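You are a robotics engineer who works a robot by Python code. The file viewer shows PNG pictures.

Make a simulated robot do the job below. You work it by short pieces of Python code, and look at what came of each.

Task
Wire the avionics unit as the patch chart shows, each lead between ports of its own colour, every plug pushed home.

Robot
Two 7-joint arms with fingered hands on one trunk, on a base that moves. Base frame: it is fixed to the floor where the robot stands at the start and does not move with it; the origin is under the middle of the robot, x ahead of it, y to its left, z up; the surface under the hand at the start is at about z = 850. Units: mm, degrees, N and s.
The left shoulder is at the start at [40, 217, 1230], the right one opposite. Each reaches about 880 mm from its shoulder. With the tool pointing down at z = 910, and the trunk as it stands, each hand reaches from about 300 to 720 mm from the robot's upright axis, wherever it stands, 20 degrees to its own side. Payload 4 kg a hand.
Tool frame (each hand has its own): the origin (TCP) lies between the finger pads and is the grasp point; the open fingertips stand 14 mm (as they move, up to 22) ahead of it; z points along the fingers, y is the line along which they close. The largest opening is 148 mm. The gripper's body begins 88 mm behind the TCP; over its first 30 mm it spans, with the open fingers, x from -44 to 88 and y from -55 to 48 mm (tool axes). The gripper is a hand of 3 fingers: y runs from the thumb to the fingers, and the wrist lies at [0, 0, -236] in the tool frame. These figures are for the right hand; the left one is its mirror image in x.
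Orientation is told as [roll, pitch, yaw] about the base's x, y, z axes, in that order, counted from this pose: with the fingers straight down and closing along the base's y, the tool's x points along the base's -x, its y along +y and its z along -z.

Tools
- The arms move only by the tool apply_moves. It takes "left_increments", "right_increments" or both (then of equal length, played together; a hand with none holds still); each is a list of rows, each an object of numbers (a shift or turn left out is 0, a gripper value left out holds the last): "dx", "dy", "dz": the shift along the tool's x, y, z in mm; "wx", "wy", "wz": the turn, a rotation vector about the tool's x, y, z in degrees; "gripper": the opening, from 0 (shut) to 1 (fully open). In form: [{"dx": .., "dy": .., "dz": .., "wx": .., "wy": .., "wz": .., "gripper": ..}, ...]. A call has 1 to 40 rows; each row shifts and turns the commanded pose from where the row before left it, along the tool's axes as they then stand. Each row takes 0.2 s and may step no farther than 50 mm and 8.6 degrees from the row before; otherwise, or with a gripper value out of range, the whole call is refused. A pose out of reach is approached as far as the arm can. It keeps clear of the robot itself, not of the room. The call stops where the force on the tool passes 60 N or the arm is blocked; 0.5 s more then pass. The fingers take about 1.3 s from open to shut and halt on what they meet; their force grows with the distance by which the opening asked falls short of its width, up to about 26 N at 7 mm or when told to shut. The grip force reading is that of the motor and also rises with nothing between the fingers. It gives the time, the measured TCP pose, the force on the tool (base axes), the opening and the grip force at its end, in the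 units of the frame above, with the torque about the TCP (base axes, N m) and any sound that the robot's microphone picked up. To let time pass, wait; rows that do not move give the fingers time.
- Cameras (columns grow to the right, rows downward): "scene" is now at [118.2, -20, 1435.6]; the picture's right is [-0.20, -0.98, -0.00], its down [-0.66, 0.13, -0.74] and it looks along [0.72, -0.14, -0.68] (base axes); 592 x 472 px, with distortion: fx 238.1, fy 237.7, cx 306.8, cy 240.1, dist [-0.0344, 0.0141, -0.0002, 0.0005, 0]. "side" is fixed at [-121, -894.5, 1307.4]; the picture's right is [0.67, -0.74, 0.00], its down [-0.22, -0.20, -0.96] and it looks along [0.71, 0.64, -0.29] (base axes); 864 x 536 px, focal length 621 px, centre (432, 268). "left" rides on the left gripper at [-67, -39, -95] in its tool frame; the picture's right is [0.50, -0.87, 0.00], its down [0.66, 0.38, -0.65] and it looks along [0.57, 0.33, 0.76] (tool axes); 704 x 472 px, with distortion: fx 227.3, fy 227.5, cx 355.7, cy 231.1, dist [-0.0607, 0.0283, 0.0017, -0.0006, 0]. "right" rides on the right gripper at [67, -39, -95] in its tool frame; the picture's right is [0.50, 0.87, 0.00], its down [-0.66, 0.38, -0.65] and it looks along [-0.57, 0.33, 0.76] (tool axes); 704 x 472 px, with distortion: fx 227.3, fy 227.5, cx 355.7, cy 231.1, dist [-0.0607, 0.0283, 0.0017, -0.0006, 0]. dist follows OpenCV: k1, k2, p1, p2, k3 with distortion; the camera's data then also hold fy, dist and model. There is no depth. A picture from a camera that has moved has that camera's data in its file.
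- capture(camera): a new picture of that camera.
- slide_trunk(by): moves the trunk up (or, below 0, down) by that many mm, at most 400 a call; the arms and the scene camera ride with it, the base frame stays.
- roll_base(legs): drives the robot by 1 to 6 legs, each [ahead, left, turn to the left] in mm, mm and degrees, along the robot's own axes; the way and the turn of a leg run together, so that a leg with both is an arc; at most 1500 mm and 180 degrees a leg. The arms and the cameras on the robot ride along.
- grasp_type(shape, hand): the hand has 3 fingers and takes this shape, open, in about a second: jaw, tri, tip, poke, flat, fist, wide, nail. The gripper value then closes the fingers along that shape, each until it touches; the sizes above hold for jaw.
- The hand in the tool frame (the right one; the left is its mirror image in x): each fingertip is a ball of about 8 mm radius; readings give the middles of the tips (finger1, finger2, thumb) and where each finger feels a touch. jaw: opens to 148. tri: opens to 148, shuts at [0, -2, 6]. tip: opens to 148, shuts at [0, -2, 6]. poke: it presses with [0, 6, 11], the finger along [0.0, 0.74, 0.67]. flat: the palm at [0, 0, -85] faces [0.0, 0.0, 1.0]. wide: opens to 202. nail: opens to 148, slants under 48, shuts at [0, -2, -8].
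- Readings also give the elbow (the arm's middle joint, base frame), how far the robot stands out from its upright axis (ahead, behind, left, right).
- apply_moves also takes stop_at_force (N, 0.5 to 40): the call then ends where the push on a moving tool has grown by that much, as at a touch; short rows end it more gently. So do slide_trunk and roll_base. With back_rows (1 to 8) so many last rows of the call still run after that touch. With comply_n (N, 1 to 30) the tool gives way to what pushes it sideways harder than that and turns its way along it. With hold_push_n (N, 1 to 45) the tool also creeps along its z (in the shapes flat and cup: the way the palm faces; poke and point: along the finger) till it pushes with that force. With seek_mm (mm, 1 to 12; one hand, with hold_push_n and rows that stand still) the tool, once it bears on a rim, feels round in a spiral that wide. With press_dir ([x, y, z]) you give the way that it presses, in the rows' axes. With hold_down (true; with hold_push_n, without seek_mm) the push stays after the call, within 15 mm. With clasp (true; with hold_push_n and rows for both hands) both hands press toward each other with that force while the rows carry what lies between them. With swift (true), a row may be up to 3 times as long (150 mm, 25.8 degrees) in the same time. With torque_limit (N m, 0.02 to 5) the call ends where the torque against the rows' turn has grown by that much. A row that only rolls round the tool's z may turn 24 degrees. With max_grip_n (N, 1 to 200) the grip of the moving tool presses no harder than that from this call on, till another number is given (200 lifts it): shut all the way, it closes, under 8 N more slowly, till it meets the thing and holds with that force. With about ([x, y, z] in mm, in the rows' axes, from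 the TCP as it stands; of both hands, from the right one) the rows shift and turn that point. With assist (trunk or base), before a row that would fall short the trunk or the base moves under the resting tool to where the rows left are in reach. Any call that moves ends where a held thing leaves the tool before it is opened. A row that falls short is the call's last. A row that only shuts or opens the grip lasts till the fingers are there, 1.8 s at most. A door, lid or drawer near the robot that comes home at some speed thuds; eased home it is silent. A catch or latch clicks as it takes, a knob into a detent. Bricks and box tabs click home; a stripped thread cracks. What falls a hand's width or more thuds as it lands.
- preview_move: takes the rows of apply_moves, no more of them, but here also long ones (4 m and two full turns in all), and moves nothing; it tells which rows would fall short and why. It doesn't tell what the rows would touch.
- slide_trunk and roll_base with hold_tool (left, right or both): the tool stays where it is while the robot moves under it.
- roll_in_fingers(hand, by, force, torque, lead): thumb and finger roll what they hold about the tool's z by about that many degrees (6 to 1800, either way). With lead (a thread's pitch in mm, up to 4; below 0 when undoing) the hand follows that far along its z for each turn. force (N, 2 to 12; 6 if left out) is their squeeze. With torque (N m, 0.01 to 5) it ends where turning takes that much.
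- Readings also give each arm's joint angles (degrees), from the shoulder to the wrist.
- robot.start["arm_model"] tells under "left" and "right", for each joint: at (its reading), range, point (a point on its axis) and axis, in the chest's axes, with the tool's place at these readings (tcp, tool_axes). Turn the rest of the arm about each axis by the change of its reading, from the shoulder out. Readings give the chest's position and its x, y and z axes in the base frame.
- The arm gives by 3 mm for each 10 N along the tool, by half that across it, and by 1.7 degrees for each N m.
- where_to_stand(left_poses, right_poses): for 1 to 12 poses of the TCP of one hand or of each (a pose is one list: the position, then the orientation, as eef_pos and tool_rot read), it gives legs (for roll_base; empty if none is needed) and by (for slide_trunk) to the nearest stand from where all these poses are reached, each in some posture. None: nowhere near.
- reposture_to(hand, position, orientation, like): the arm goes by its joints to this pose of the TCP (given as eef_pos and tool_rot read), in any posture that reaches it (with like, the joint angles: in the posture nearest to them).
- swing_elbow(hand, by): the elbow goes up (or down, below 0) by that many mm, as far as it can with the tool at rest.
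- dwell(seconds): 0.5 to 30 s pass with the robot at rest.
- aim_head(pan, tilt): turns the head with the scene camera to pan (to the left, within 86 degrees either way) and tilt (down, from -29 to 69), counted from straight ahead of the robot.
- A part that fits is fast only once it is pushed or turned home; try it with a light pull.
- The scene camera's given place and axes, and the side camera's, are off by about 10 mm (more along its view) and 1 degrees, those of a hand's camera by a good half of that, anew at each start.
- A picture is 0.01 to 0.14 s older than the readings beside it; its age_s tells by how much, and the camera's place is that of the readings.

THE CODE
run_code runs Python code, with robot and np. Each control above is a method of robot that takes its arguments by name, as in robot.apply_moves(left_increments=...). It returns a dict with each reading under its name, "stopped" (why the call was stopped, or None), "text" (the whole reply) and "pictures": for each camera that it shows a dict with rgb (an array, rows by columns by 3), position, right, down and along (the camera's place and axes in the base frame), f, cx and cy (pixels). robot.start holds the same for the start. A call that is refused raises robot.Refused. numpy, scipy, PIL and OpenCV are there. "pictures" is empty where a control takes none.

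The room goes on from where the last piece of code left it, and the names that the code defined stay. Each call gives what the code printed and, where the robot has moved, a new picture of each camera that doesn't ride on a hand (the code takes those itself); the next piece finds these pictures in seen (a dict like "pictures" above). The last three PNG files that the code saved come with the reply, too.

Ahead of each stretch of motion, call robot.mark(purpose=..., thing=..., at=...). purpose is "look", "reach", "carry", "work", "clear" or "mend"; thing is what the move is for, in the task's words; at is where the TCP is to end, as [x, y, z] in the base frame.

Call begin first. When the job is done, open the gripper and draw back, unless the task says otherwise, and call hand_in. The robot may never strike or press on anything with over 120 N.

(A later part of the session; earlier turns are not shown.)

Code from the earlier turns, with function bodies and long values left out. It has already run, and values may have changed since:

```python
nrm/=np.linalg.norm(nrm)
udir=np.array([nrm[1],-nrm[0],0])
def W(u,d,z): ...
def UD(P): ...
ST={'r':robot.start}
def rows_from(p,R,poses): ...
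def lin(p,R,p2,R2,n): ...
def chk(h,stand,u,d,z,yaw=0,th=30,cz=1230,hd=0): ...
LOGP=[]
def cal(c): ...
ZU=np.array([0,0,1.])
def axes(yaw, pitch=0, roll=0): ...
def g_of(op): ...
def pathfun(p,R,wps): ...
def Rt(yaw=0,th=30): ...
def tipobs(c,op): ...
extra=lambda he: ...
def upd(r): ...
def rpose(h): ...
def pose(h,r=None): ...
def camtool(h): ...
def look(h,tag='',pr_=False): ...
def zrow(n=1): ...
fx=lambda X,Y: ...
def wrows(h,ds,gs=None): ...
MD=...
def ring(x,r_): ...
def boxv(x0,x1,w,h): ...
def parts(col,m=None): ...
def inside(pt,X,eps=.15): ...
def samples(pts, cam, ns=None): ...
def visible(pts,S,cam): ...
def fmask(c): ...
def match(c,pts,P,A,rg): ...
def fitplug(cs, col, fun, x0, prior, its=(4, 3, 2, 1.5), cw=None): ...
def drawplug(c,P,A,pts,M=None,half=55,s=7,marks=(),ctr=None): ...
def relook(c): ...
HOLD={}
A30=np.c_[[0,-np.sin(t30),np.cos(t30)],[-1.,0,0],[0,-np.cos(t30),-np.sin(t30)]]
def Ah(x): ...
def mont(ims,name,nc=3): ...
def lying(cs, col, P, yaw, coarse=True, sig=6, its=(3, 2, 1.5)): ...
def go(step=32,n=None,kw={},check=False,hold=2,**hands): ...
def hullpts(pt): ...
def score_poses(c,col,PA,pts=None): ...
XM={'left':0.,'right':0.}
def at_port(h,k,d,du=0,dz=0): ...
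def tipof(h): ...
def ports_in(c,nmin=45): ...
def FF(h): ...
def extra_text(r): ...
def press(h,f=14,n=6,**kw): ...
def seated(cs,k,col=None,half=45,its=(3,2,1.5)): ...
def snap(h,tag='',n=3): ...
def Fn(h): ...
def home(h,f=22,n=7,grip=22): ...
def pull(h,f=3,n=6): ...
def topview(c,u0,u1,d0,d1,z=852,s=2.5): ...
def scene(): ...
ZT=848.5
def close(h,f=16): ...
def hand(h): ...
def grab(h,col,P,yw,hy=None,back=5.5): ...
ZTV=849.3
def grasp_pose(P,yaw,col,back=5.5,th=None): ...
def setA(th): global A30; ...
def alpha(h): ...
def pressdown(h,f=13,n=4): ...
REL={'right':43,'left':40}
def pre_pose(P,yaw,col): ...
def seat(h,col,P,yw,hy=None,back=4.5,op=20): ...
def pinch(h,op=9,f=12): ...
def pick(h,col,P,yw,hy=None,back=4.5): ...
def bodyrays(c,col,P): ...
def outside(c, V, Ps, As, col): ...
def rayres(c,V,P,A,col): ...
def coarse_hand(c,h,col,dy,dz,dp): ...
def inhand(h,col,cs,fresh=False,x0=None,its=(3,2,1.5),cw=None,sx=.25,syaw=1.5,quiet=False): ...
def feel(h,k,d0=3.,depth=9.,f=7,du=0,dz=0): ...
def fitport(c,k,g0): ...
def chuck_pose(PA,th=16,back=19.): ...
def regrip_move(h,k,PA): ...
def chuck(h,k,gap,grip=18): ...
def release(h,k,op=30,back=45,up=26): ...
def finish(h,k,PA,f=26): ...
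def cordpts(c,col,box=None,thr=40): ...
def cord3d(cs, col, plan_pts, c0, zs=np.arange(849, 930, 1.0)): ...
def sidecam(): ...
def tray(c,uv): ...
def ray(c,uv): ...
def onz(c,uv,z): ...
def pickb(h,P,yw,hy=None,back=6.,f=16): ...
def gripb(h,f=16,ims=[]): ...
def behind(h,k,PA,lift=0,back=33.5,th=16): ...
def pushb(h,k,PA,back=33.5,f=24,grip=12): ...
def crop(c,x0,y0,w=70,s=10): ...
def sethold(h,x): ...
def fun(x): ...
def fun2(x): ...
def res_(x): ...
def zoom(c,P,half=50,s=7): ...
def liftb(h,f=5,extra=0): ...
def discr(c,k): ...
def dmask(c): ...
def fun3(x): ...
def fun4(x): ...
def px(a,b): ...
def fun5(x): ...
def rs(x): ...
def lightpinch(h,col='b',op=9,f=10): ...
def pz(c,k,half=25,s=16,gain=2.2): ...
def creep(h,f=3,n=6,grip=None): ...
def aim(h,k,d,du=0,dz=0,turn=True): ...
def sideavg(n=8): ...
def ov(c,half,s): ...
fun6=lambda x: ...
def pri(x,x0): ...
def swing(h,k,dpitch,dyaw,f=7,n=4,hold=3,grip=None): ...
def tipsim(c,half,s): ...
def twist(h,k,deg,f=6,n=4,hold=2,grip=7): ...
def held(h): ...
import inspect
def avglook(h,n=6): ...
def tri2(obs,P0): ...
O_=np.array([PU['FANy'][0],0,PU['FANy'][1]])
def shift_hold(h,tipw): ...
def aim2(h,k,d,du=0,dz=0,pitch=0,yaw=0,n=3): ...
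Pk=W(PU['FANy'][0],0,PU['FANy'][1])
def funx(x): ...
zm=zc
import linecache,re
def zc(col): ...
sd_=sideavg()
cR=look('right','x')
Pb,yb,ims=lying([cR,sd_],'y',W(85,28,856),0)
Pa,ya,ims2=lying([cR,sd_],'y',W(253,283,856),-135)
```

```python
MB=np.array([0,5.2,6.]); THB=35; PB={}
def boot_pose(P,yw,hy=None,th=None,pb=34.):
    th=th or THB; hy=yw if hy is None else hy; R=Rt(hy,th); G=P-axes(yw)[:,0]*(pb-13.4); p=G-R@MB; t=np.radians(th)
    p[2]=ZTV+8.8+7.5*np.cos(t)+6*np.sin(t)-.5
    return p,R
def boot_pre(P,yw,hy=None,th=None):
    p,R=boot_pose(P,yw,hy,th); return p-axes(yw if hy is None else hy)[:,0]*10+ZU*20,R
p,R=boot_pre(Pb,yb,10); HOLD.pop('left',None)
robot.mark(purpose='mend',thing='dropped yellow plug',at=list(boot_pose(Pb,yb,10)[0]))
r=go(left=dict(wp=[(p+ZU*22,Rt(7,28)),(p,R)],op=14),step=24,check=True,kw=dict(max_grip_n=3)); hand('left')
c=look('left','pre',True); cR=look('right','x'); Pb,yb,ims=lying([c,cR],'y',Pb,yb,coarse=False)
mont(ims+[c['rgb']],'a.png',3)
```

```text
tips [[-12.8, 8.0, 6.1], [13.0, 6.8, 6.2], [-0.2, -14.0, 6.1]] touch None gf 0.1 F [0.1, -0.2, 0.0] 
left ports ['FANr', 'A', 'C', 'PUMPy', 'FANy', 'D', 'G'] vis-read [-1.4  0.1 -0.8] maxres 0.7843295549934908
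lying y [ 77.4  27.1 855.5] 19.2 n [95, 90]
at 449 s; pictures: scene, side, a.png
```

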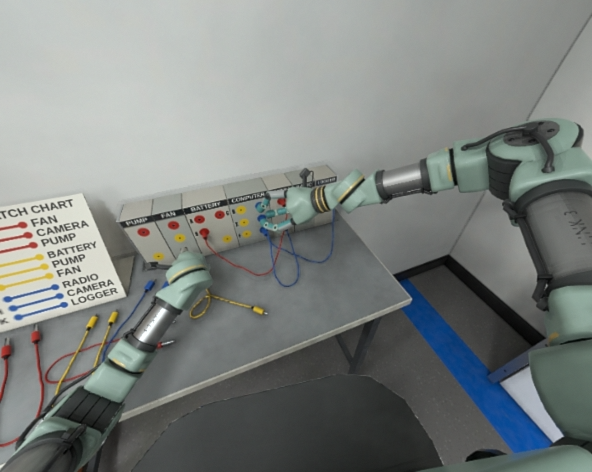

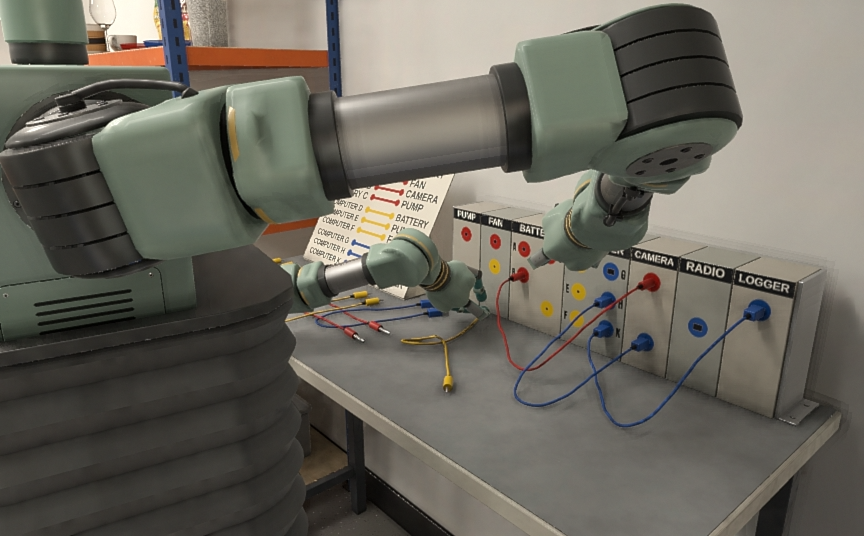

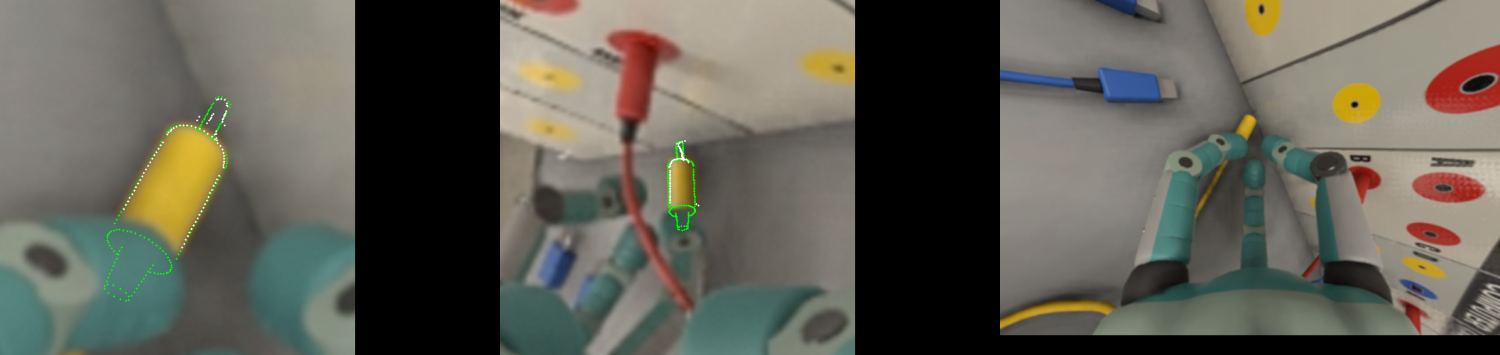

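```python
def bseat(h,col,P,yw,hy=None,th=None,pb=34.5):
    p,R=boot_pose(P,yw,hy,th,pb); p0,R0=pose(h); a=axes(yw)[:,0]
    ps=lin(p0,R0,p+ZU*9-a*2.5,R,2)+[(p+ZU*4-a*1.5,R),(p+ZU*1.2-a*.5,R),(p+ZU*.5,R),(p+ZU*.5,R)]
    r=upd(robot.apply_moves(**{h+'_increments':rows_from(p0,R0,ps)}))
    if 'short' in r['text']: print(extra_text(r))
    c=look(h,'seat'); P2,yw2,ims=lying([c],col,P,yw,coarse=False); pp,RR=pose(h)
    off=axes(yw2).T@(P2-(pp+RR@MB))+[MD[col]['L']/2,0,0]; tch=r.get(h+'_touch')
    print('seat: plug front from pinch',off,'z',(pp[2]-p[2]).round(1),'touch',tch,'F',r[h+'_wrist_force'])
    return abs(off[0]-pb)<2.2 and abs(off[1])<3 and pp[2]<p[2]+3,ims,c
ok,ims,c=bseat('left','y',Pb,yb,14); print(ok)
cR=look('right','x'); mont(ims+[zm(cR,Pb,25,10,gain=1.5)],'a.png',2)
```

```text
lying y [ 77.3  27.7 855.5] 18.8 n [95]
seat: plug front from pinch [33.7 -0.1 -4.5] z 0.6 touch [[-15.9, 14.2, 10.9], [16.2, 14.0, 11.1], None] F [-0.6, -0.2, 1.8]
True
origin 342 129 scale 10
at 450 s; pictures: scene, side, a.png
```

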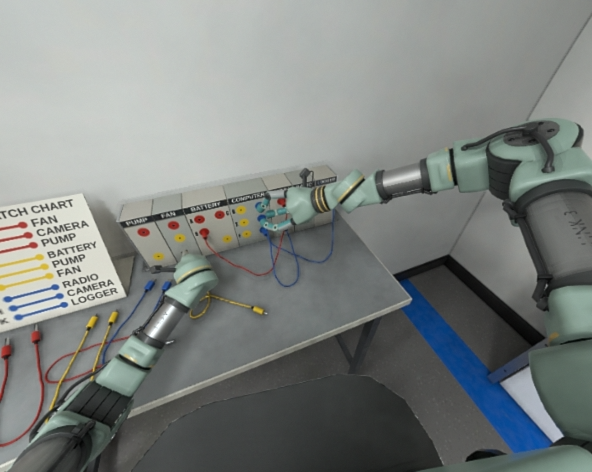

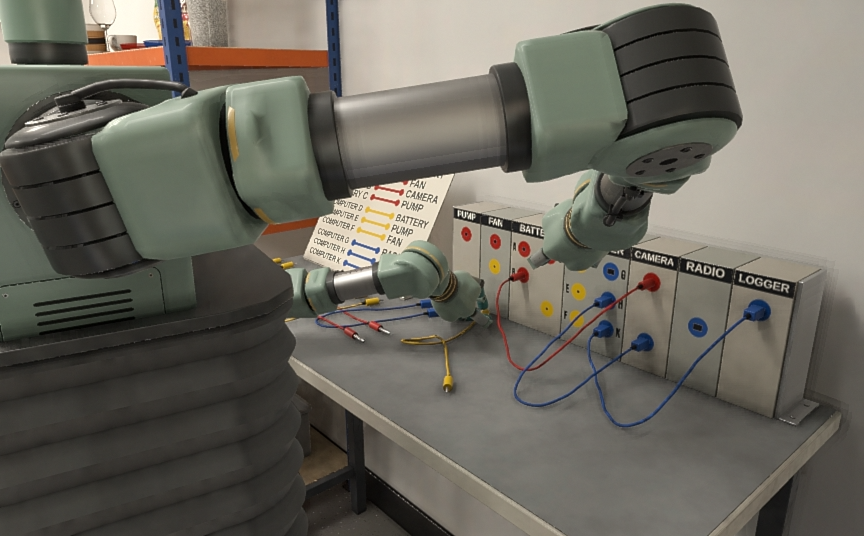

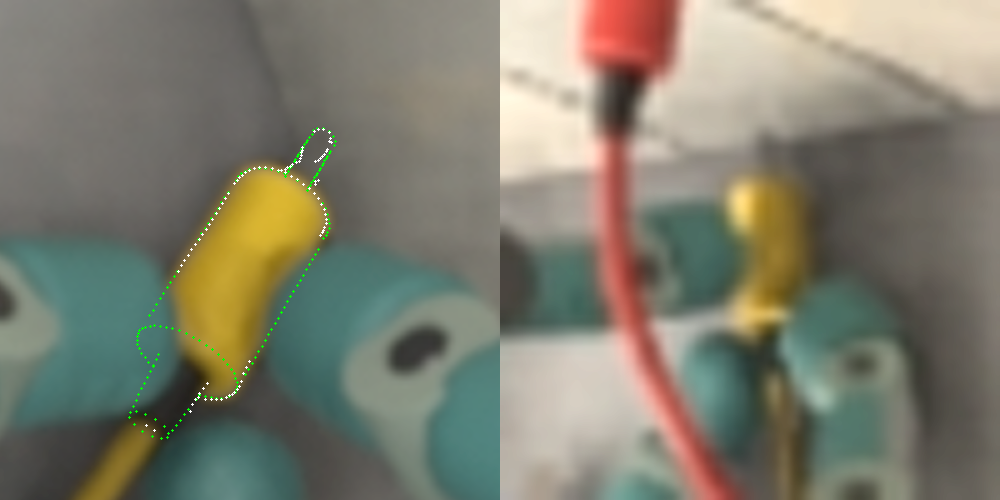

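```python
pressdown('left',10,3)
r=upd(robot.apply_moves(left_increments=wrows('left',[-ZU*.4,0*ZU,0*ZU,0*ZU],[0.,None,None,None]),max_grip_n=3)); hand('left')
c=look('left','bp'); cR=look('right','x'); mont([zm(c,Pb,45,7,gain=1.5),zm(cR,Pb,25,12,gain=1.5)],'a.png',2)
P2,y2,_=lying([c],'y',Pb,yb,coarse=False); pp,RR=pose('left'); t=np.array(r['left_fingertips']); print([axes(y2).T@(pp+RR@q_-P2)-[13.4,0,0] for q_ in t])
```

```text
tips [[-11.5, 4.5, 6.3], [12.4, 5.3, 5.1], [-0.2, -14.0, 6.1]] touch [[-13.9, 11.0, 10.3], [14.9, 12.1, 11.4], None] gf 0.0 F [-2.3, -0.8, 9.5] 
 tips [[-10.7, 2.8, 5.5], [9.0, 3.4, 4.5], [0.0, -10.2, 6.0]] touch [[-10.2, 4.7, 9.3], [3.8, 4.8, 7.9], [-0.5, -6.4, 8.9]] gf 2.6 F [-2.2, 0.4, 6.9] 
origin 319 150 scale 7
origin 343 129 scale 12
lying y [ 78.   26.8 855.5] 19.5 n [70]
[array([-31.5,  10.9,   3.5]), array([-34.5,  -8.6,   3.5]), array([-24.7,  -0.5,  13.8])]
at 453 s; pictures: scene, side, a.png
```

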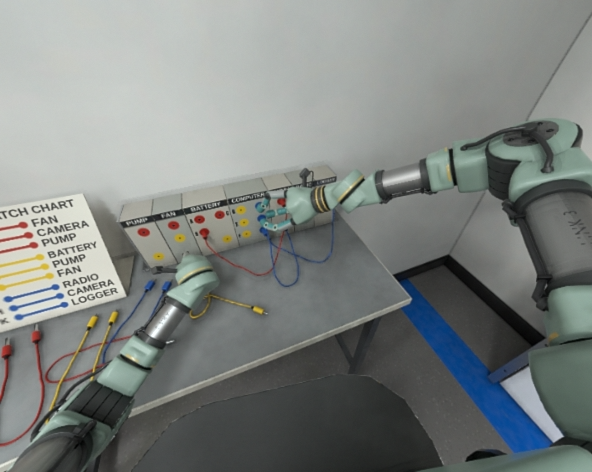

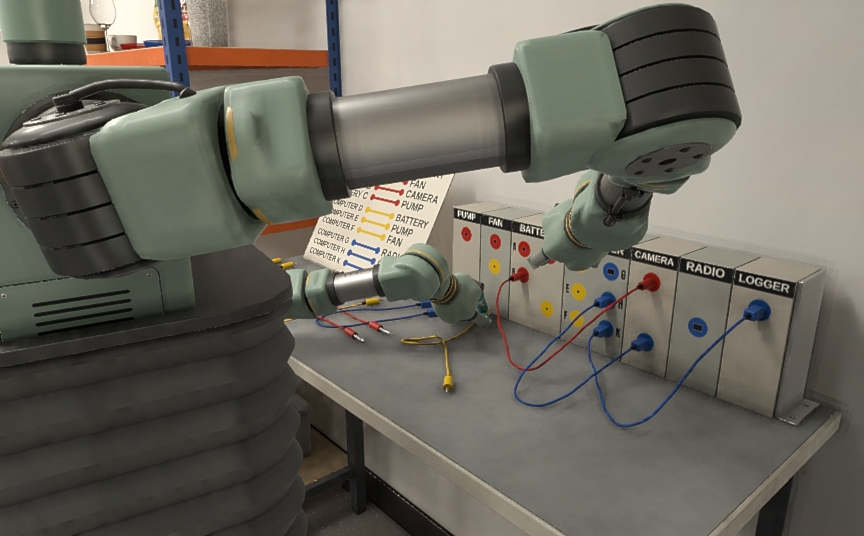

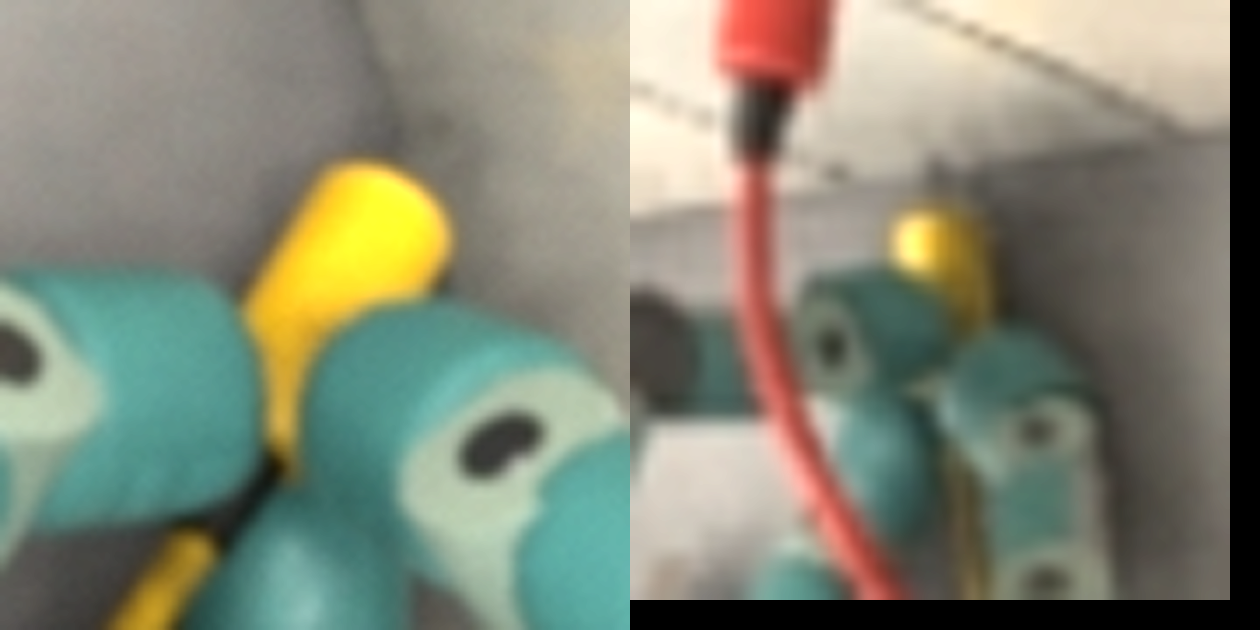

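```python
robot.mark(purpose='carry',thing='yellow plug to FAN',at=list(W(80,55,960)))
r=upd(robot.apply_moves(left_increments=wrows('left',[ZU*3,ZU*4-nrm*1,ZU*5-nrm*2,ZU*6-nrm*3,ZU*4-nrm*2,0*ZU,0*ZU]),max_grip_n=2.5)); hand('left')
c=look('left','bp'); cR=look('right','x'); pp,RR=pose('left'); Q_=pp+RR@[0,-5,22]
mont([zm(c,Q_,50,7,gain=1.5),zm(cR,Q_,29,12,gain=1.5)],'a.png',2)
```

```text
STOPPED: stopped in row 5 (left hand): the held thing left the tool; the commanded pose is now the measured one
 tips [[-7.7, 4.7, 3.8], [7.4, 3.8, 4.9], [0.0, -8.0, 4.9]] touch None gf 2.2 F [-1.2, 0.5, -0.4] 
origin 315 149 scale 7
origin 335 126 scale 12
at 454 s; pictures: scene, side, a.png
```

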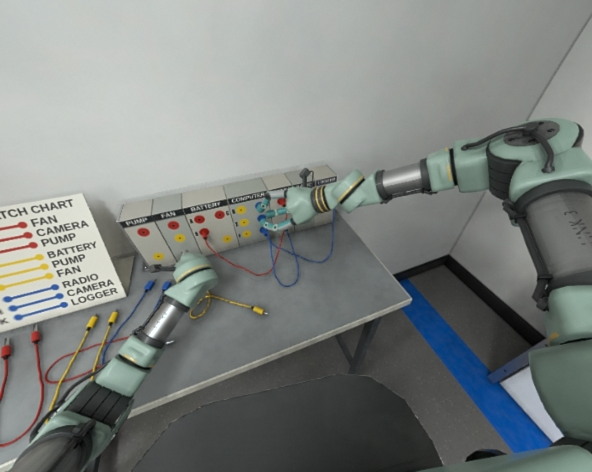

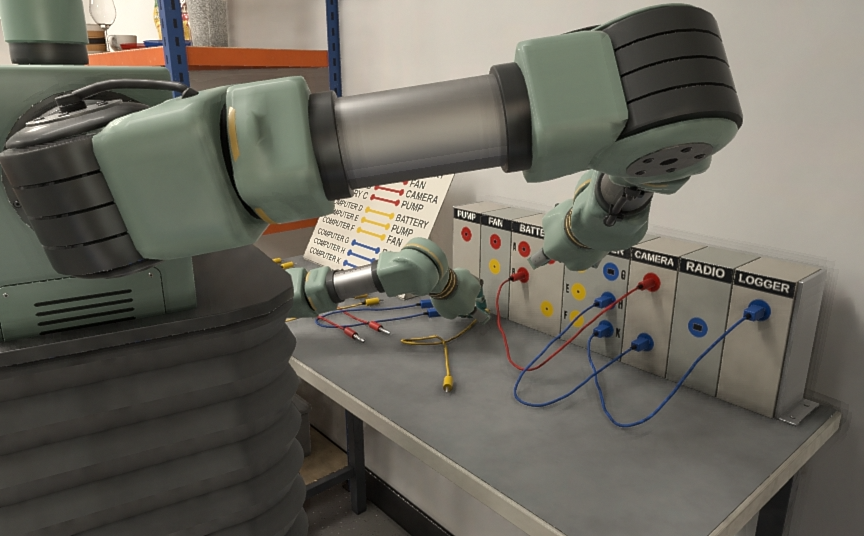

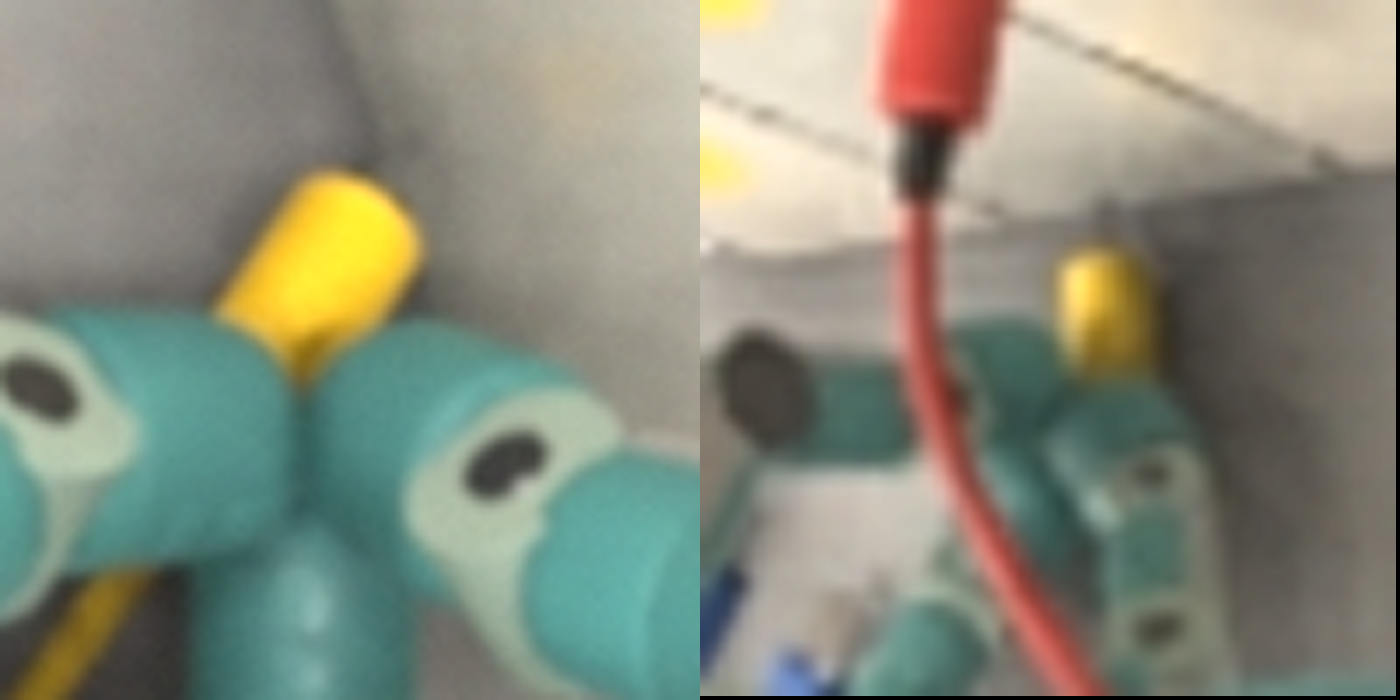

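```python
print([(i,c_['hand'][0],c_['tag']) for i,c_ in enumerate(LOGP[:119]) if c_['tag'] in ('k3','k4','k5','feel','b3','b4','b5','b7','regrip','nosnap')])
ims=[]
def tagged(t,hd,lo=0,hi=999): return [c_ for c_ in LOGP[lo:hi] if c_['tag']==t and c_['hand']==hd]
def cal2(c):
    c2=dict(c); 
    try: return cal(c2)
    except Exception as e_: print(e_); return c2
for t,hd,k_,g0 in [('k3','right','LOG',8),('k4','right','LOG',7),('b3','right','CAMr',22),('b4','right','CAMr',8)]:
    c_=cal2(tagged(t,hd,0,119)[0]); print(t,end=' '); ims.append(fitport(c_,k_,g0)[2])
for i,k_,g0 in [(130,'CAMb',8),(131,'CAMb',6),(132,'CAMb',6),(183,'H',7),(184,'H',6),(185,'H',6)]:
    print(i,LOGP[i]['tag'],end=' '); ims.append(fitport(cal2(LOGP[i]),k_,g0)[2])
mont(ims,'a.png',4)
```

```text
[(32, 'r', 'k3'), (33, 'l', 'k3'), (34, 'r', 'k4'), (35, 'l', 'k4'), (36, 'r', 'k5'), (37, 'l', 'k5'), (44, 'l', 'feel'), (80, 'r', 'feel'), (82, 'r', 'b3'), (83, 'r', 'regrip'), (84, 'r', 'b4'), (85, 'r', 'b5'), (88, 'l', 'feel'), (89, 'l', 'b7'), (90, 'l', 'regrip')]
k3 in port LOG gap,yaw,pitch,du,dz [ 7.2 -2.8  3.4 -0.2 -0. ] n 88
k4 in port LOG gap,yaw,pitch,du,dz [ 5.8 -2.6  2.2 -0.1  0.1] n 83
b3 in port CAMr gap,yaw,pitch,du,dz [22.4 -1.5  7.8 -0.6  0.3] n 138
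b4 in port CAMr gap,yaw,pitch,du,dz [12.8  1.4  1.1  0.  -0. ] n 72
130 feel in port CAMb gap,yaw,pitch,du,dz [ 6.4 -0.8  3.5 -0.   0.2] n 100
131 home in port CAMb gap,yaw,pitch,du,dz [ 8.  -1.9 -0.8 -0.1  0.1] n 77
132 behind in port CAMb gap,yaw,pitch,du,dz [ 7.5 -1.   0.6 -0.1  0.6] n 137
183 behind in port H gap,yaw,pitch,du,dz [11.7 -0.8 -6.5  0.   0. ] n 118
184 home in port H gap,yaw,pitch,du,dz [ 2.6 -0.5 -8.  -0.1  0.1] n 53
185 home in port H gap,yaw,pitch,du,dz [ 1.1  0.2 -0.7  0.2  0.3] n 46
at 454 s; pictures: a.png
```

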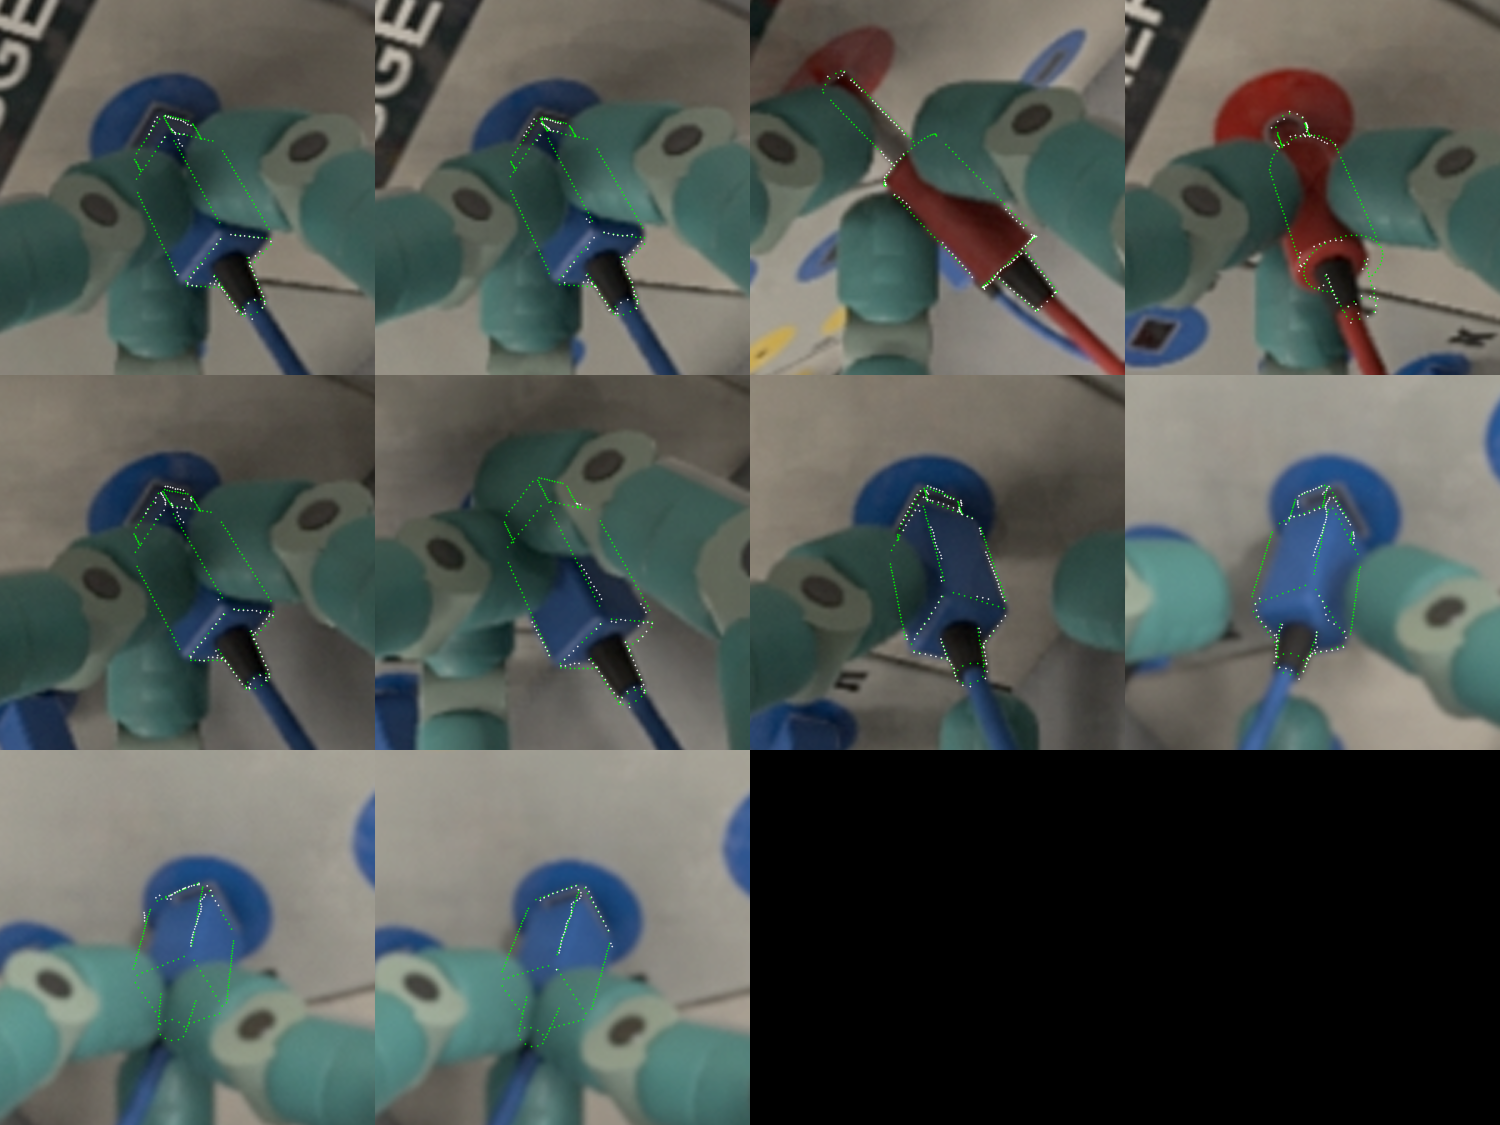

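```python
c=look('left','x'); cR=look('right','x'); Pb,yb,ims=lying([c,cR],'y',Pb,yb,coarse=False)
TH=38; h='left'
p,R=grasp_pose(Pb,14,'y',4.5); G_=Pb-axes(yb)[:,0]*4.8; p[:2]=(G_-R@np.array([0,8,6.]))[:2]
robot.mark(purpose='mend',thing='dropped yellow plug',at=list(p))
p0,R0=pose(h); print(UD(p0),UD(p))
ps=[(p0+ZU*1,R0,g_of(20))]+lin(p0+ZU*1,R0,p+ZU*11,R,2)+[(p+ZU*6,R),(p+ZU*1.5,R),(p+ZU*.5,R),(p+ZU*.5,R)]
r=upd(robot.apply_moves(left_increments=rows_from(p0,R0,ps),max_grip_n=2))
c=look(h,'seat'); P2,yw2,ims=lying([c],'y',Pb,yb,coarse=False); pp,RR=pose(h)
print('plug from pinch',axes(yw2).T@(P2-(pp+RR@[0,8,6.])),'z',pp[2]-p[2]); hand(h); mont(ims,'a.png')
```

```text
lying y [ 78.4  27.3 855.5] 18.4 n [74, 83]
[ 85.2  49.9 873.2] [ 79.9  31.7 867.6]
lying y [ 78.7  27.1 855.5] 16.7 n [119]
plug from pinch [ 4.6 -0.7 -3.7] z 1.5931318419485478
 tips [[-15.4, 8.0, 5.8], [16.5, 10.1, 5.9], [0.0, -18.1, 6.3]] touch [None, [18.4, 16.1, 10.9], None] gf 0.0 F [0.5, -0.5, 0.9]
at 456 s; pictures: scene, side, a.png
```

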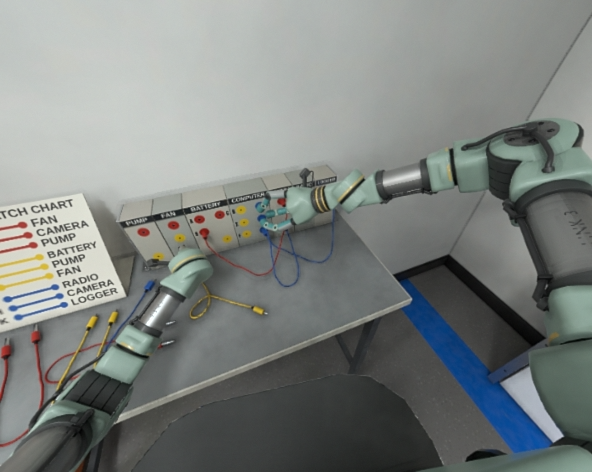

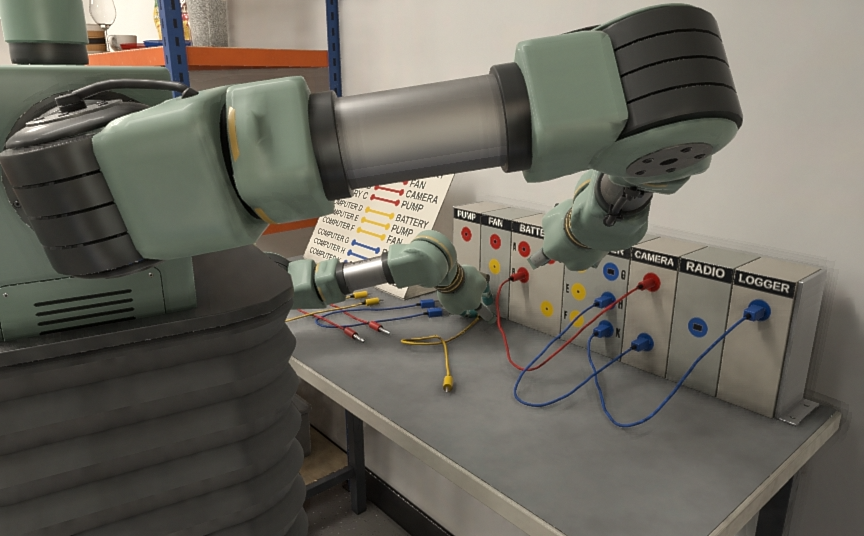

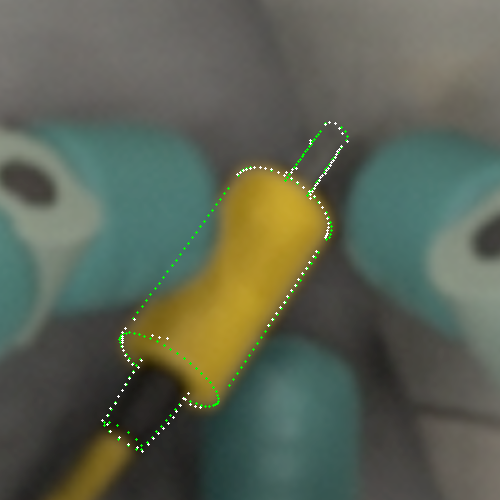

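```python
REL[h]=38; pressdown(h,12,4)
r=upd(robot.apply_moves(left_increments=wrows(h,[-ZU*.4,0*ZU,0*ZU,0*ZU],[g_of(9),None,None,None]),max_grip_n=3)); hand(h)
robot.mark(purpose='carry',thing='yellow plug to FAN',at=list(W(80,40,957)))
r=upd(robot.apply_moves(left_increments=wrows(h,[ZU*3,ZU*4-nrm*.5,ZU*6-nrm*2,ZU*8-nrm*4,ZU*6-nrm*3,0*ZU,0*ZU]),max_grip_n=2)); hand(h)
c=avglook(h,2); cR=avglook('right',2); HOLD.pop(h,None); ims=inhand(h,'y',[c,cR],fresh=True); alpha(h); mont(ims,'a.png')
```

```text
tips [[-15.0, 6.4, 4.1], [15.0, 6.7, 4.6], [0.0, -18.1, 6.3]] touch [[-17.9, 13.4, 9.8], [17.2, 13.5, 9.7], None] gf 0.2 F [-2.4, 0.5, 11.5] 
 tips [[-12.1, 1.6, 5.5], [11.8, 1.3, 4.0], [-0.4, -12.3, 5.5]] touch [[-11.7, 6.1, 7.9], [10.7, 6.9, 8.6], [-1.8, -8.5, 9.1]] gf 3.2 F [-0.7, 0.2, 9.0] 
STOPPED: stopped in row 6 (left hand): the held thing left the tool; the commanded pose is now the measured one
 tips [[-11.9, 7.1, 7.0], [12.5, 6.9, 7.2], [-0.4, -12.3, 5.5]] touch [[-7.4, 7.4, 8.8], [6.6, 7.8, 6.9], None] gf 0.1 F [1.0, -0.2, 0.6] 
left in tool [ 0.2  0.4 21.3 -1.4 -7.5 -0. ] n [78, 77] | tip udz [ 72.4   8.3 863.4] ypr [12.6 -7.7  0. ]
 tips from plug front (along, side, up) [-15.6  -0.5   1.5] thumb [-7.2  0.5 18.9] gap 24.4
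at 461 s; pictures: scene, side, a.png
```

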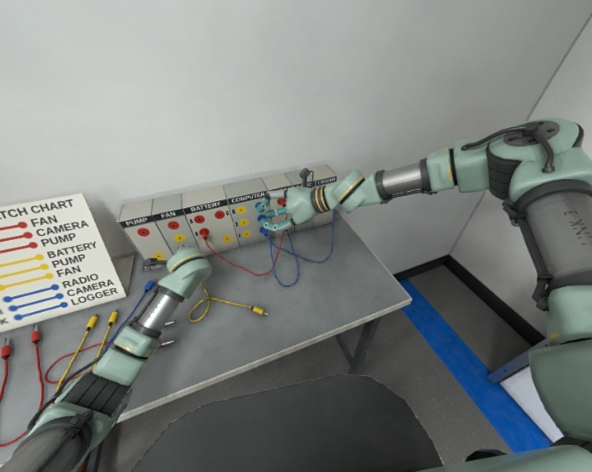

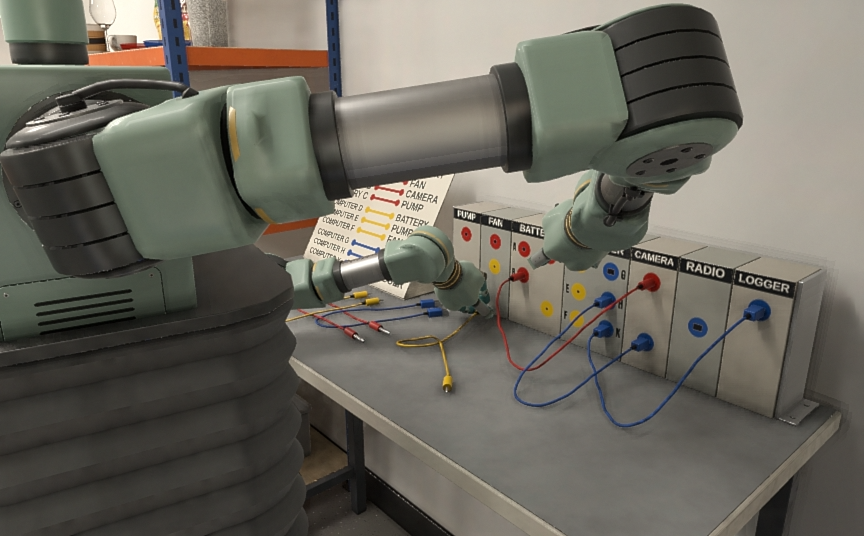

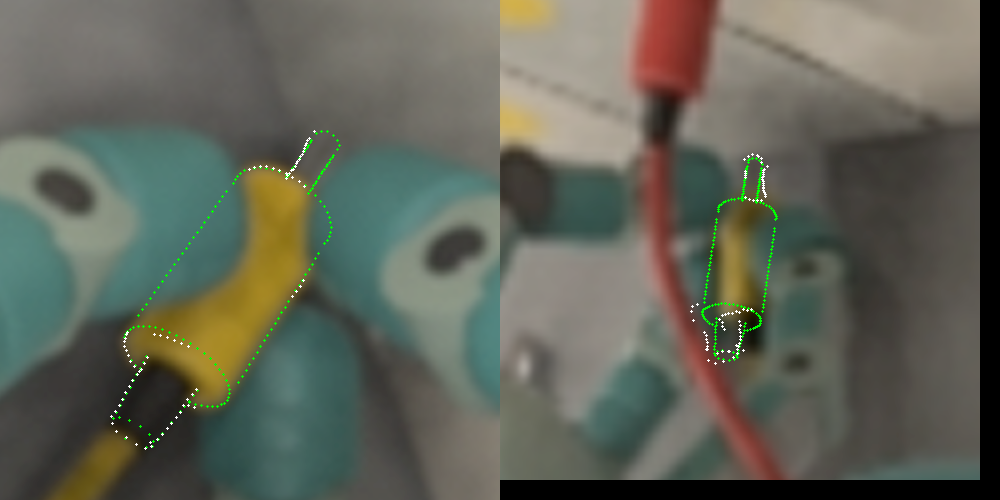

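```python
k='FANy'; v=Pk-cR['position']; print(UD(cR['position']),np.linalg.norm(v)); v/=np.linalg.norm(v)
pr0,Rr0=pose('right'); pr1=pr0+v*145; print(UD(pr1))
x=HOLD[h]['x'].copy(); x[4]=-3; x[1]=-.6; sethold(h,x)
pl,Rl=at_port(h,k,9); print(UD(pl))
robot.mark(purpose='carry',thing='yellow plug to FAN',at=list(pl))
r=go(left=dict(wp=[(W(81,52,925),Rt(5,36)),(pl,Rl)]),right=dict(wp=[(pr1,Rr0)]),step=26,check=True); hand(h)
cL=avglook(h,3); cR=avglook('right',3); ims=inhand(h,'y',[cL,cR]); alpha(h); print(UD(tipof(h))-O_)
p,R=pose('left'); H=HOLD['left']; P=p+R@H['P']; A=R@H['A']
mk=[P,P+A[:,0]*13.5,P-A[:,0]*26.8,P-A[:,0]*36.5,Pk]
mont([zm(cL,P-A[:,0]*4,50,7,gain=1.8,marks=mk),zm(cR,P-A[:,0]*4,35,10,gain=1.8,marks=mk)]+ims,'a.png',2)
```

```text
[ 429.5  125.3 1136.8] 417.28539496292234
[209.1  90.7 993.4]
[ 79.8  40.3 958.8]
 tips [[-10.7, 5.7, 6.1], [10.9, 5.7, 6.4], [-0.4, -12.3, 5.5]] touch [[-6.9, 5.4, 6.8], [6.1, 7.5, 5.4], None] gf 0.1 F [0.6, -0.2, 0.4] 
left in tool [-0.1 -1.8 18.7 -0.   0.9  0. ] n [65, 39] | tip udz [ 77.6   8.9 950.7] ypr [ 1.5  4.  -0.1]
 tips from plug front (along, side, up) [-14.4  -0.2   2. ] thumb [-3.6  0.3 16.4] gap 21.6
[-1.9  8.9  3.6]
origin 307 159 scale 7
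origin 289 113 scale 10
at 464 s; pictures: scene, side, a.png
```

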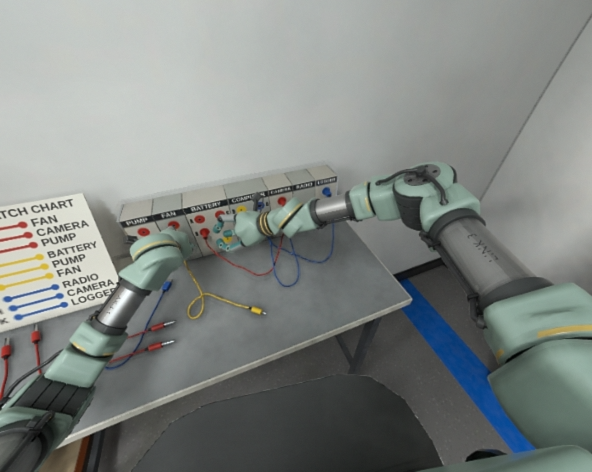

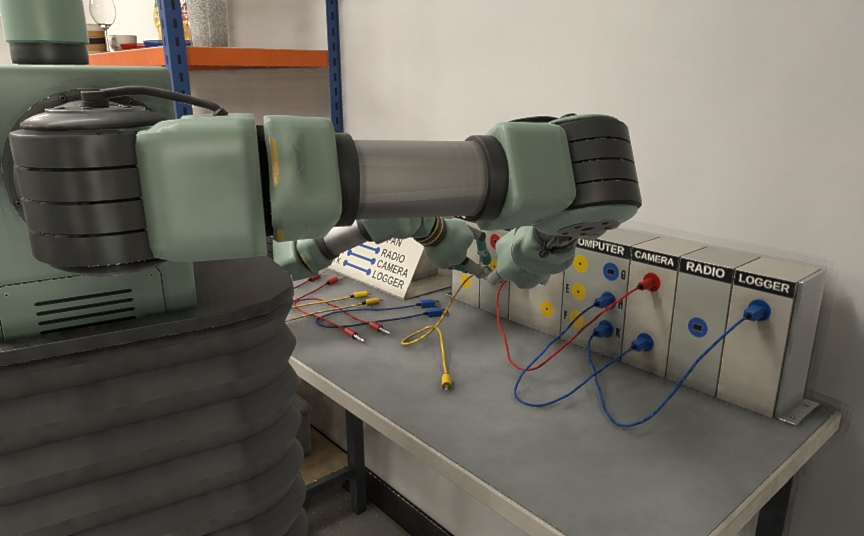

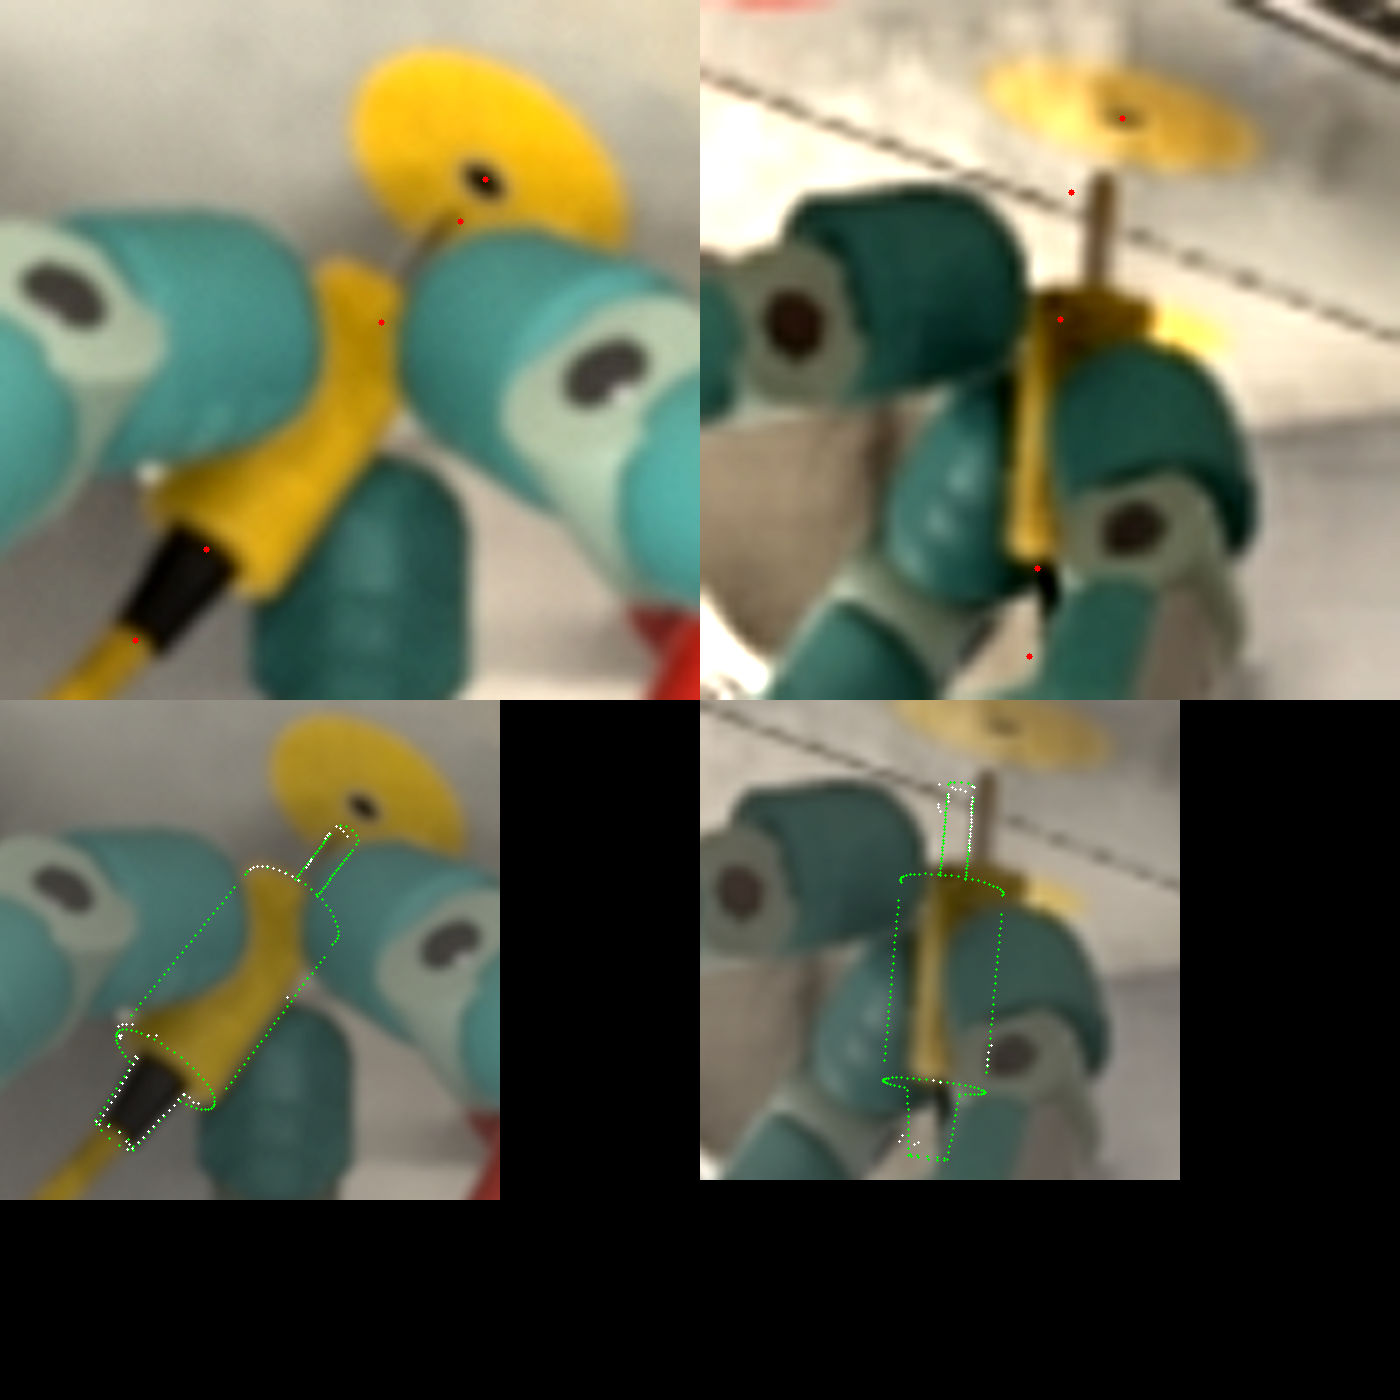

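```python
q,e=tri2([(cL,[307+458/7-.5,159+220/7-.5]),(cR,[289+(1104-700)/10-.5,113+176/10-.5])],tipof(h)); print('tip',UD(q)-O_,e)
q2,e=tri2([(cL,[307+205/7-.5,159+549/7-.5]),(cR,[289+(1068-700)/10-.5,113+560/10-.5])],tipof(h)); print('rear',UD(q2)-O_,e,np.linalg.norm(q-q2))
a=(q-q2)/np.linalg.norm(q-q2); print('pitch',np.degrees(np.arcsin(a[2])),'yaw',np.degrees(np.arctan2(-a@udir,a@nrm)))
p,R=pose(h); x0=np.r_[R.T@(q-a*13.5-p),0,1,0]; print(x0)
ims=inhand(h,'y',[cL,cR],x0=x0,its=(1.5,1.2,1.),sx=1.,syaw=3); alpha(h); print(UD(tipof(h))-O_)
r=ST['r']; print({k_:r[k_] for k_ in r if k_.startswith('left_') and 'joint' not in k_})
mont([drawplug(c_,p+R@HOLD[h]['P'],R@HOLD[h]['A'],parts('y'),half=hf,s=s) for c_,hf,s in((cL,50,7),(cR,35,10))],'a.png',2)
```

```text
tip [-0.2  6.5  0.9] [ 0. -0.  0.  0.]
rear [ 1.  47.7 -1.9] [ 0.  -0.   0.   0.1] 41.301934898858036
pitch 3.8823372717293347 yaw 1.664232479550662
[ 1.7 -0.9 22.1  0.   1.   0. ]
left in tool [ 1.8 -0.8 21.8 -0.2  0.3  0. ] n [67, 49] | tip udz [ 79.5   6.8 947.9] ypr [ 1.4  3.5 -0.1]
 tips from plug front (along, side, up) [-16.2   1.6   4.5] thumb [-5.7  2.2 19.1] gap 21.6
[-0.1  6.8  0.9]
{'left_eef_pos': [786.2, -208.1, 959.4], 'left_tool_rot': [-55.2, 0.1, 84.5], 'left_wrist_force': [0.6, -0.2, 0.4], 'left_mean force': [0.1, -0.08, -0.17], 'left_moment': [0.04, -0.01, -0.01], 'left_opening': 8.5, 'left_finger_force': 0.1, 'left_shape': 'jaw', 'left_fingertips': [[-10.7, 5.7, 6.1], [10.9, 5.7, 6.4], [-0.4, -12.3, 5.5]], 'left_touch': [[-6.9, 5.4, 6.8], [6.1, 7.5, 5.4], None], 'left_elbow': [440.5, 23.0, 994.8]}
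at 464 s; pictures: a.png
```

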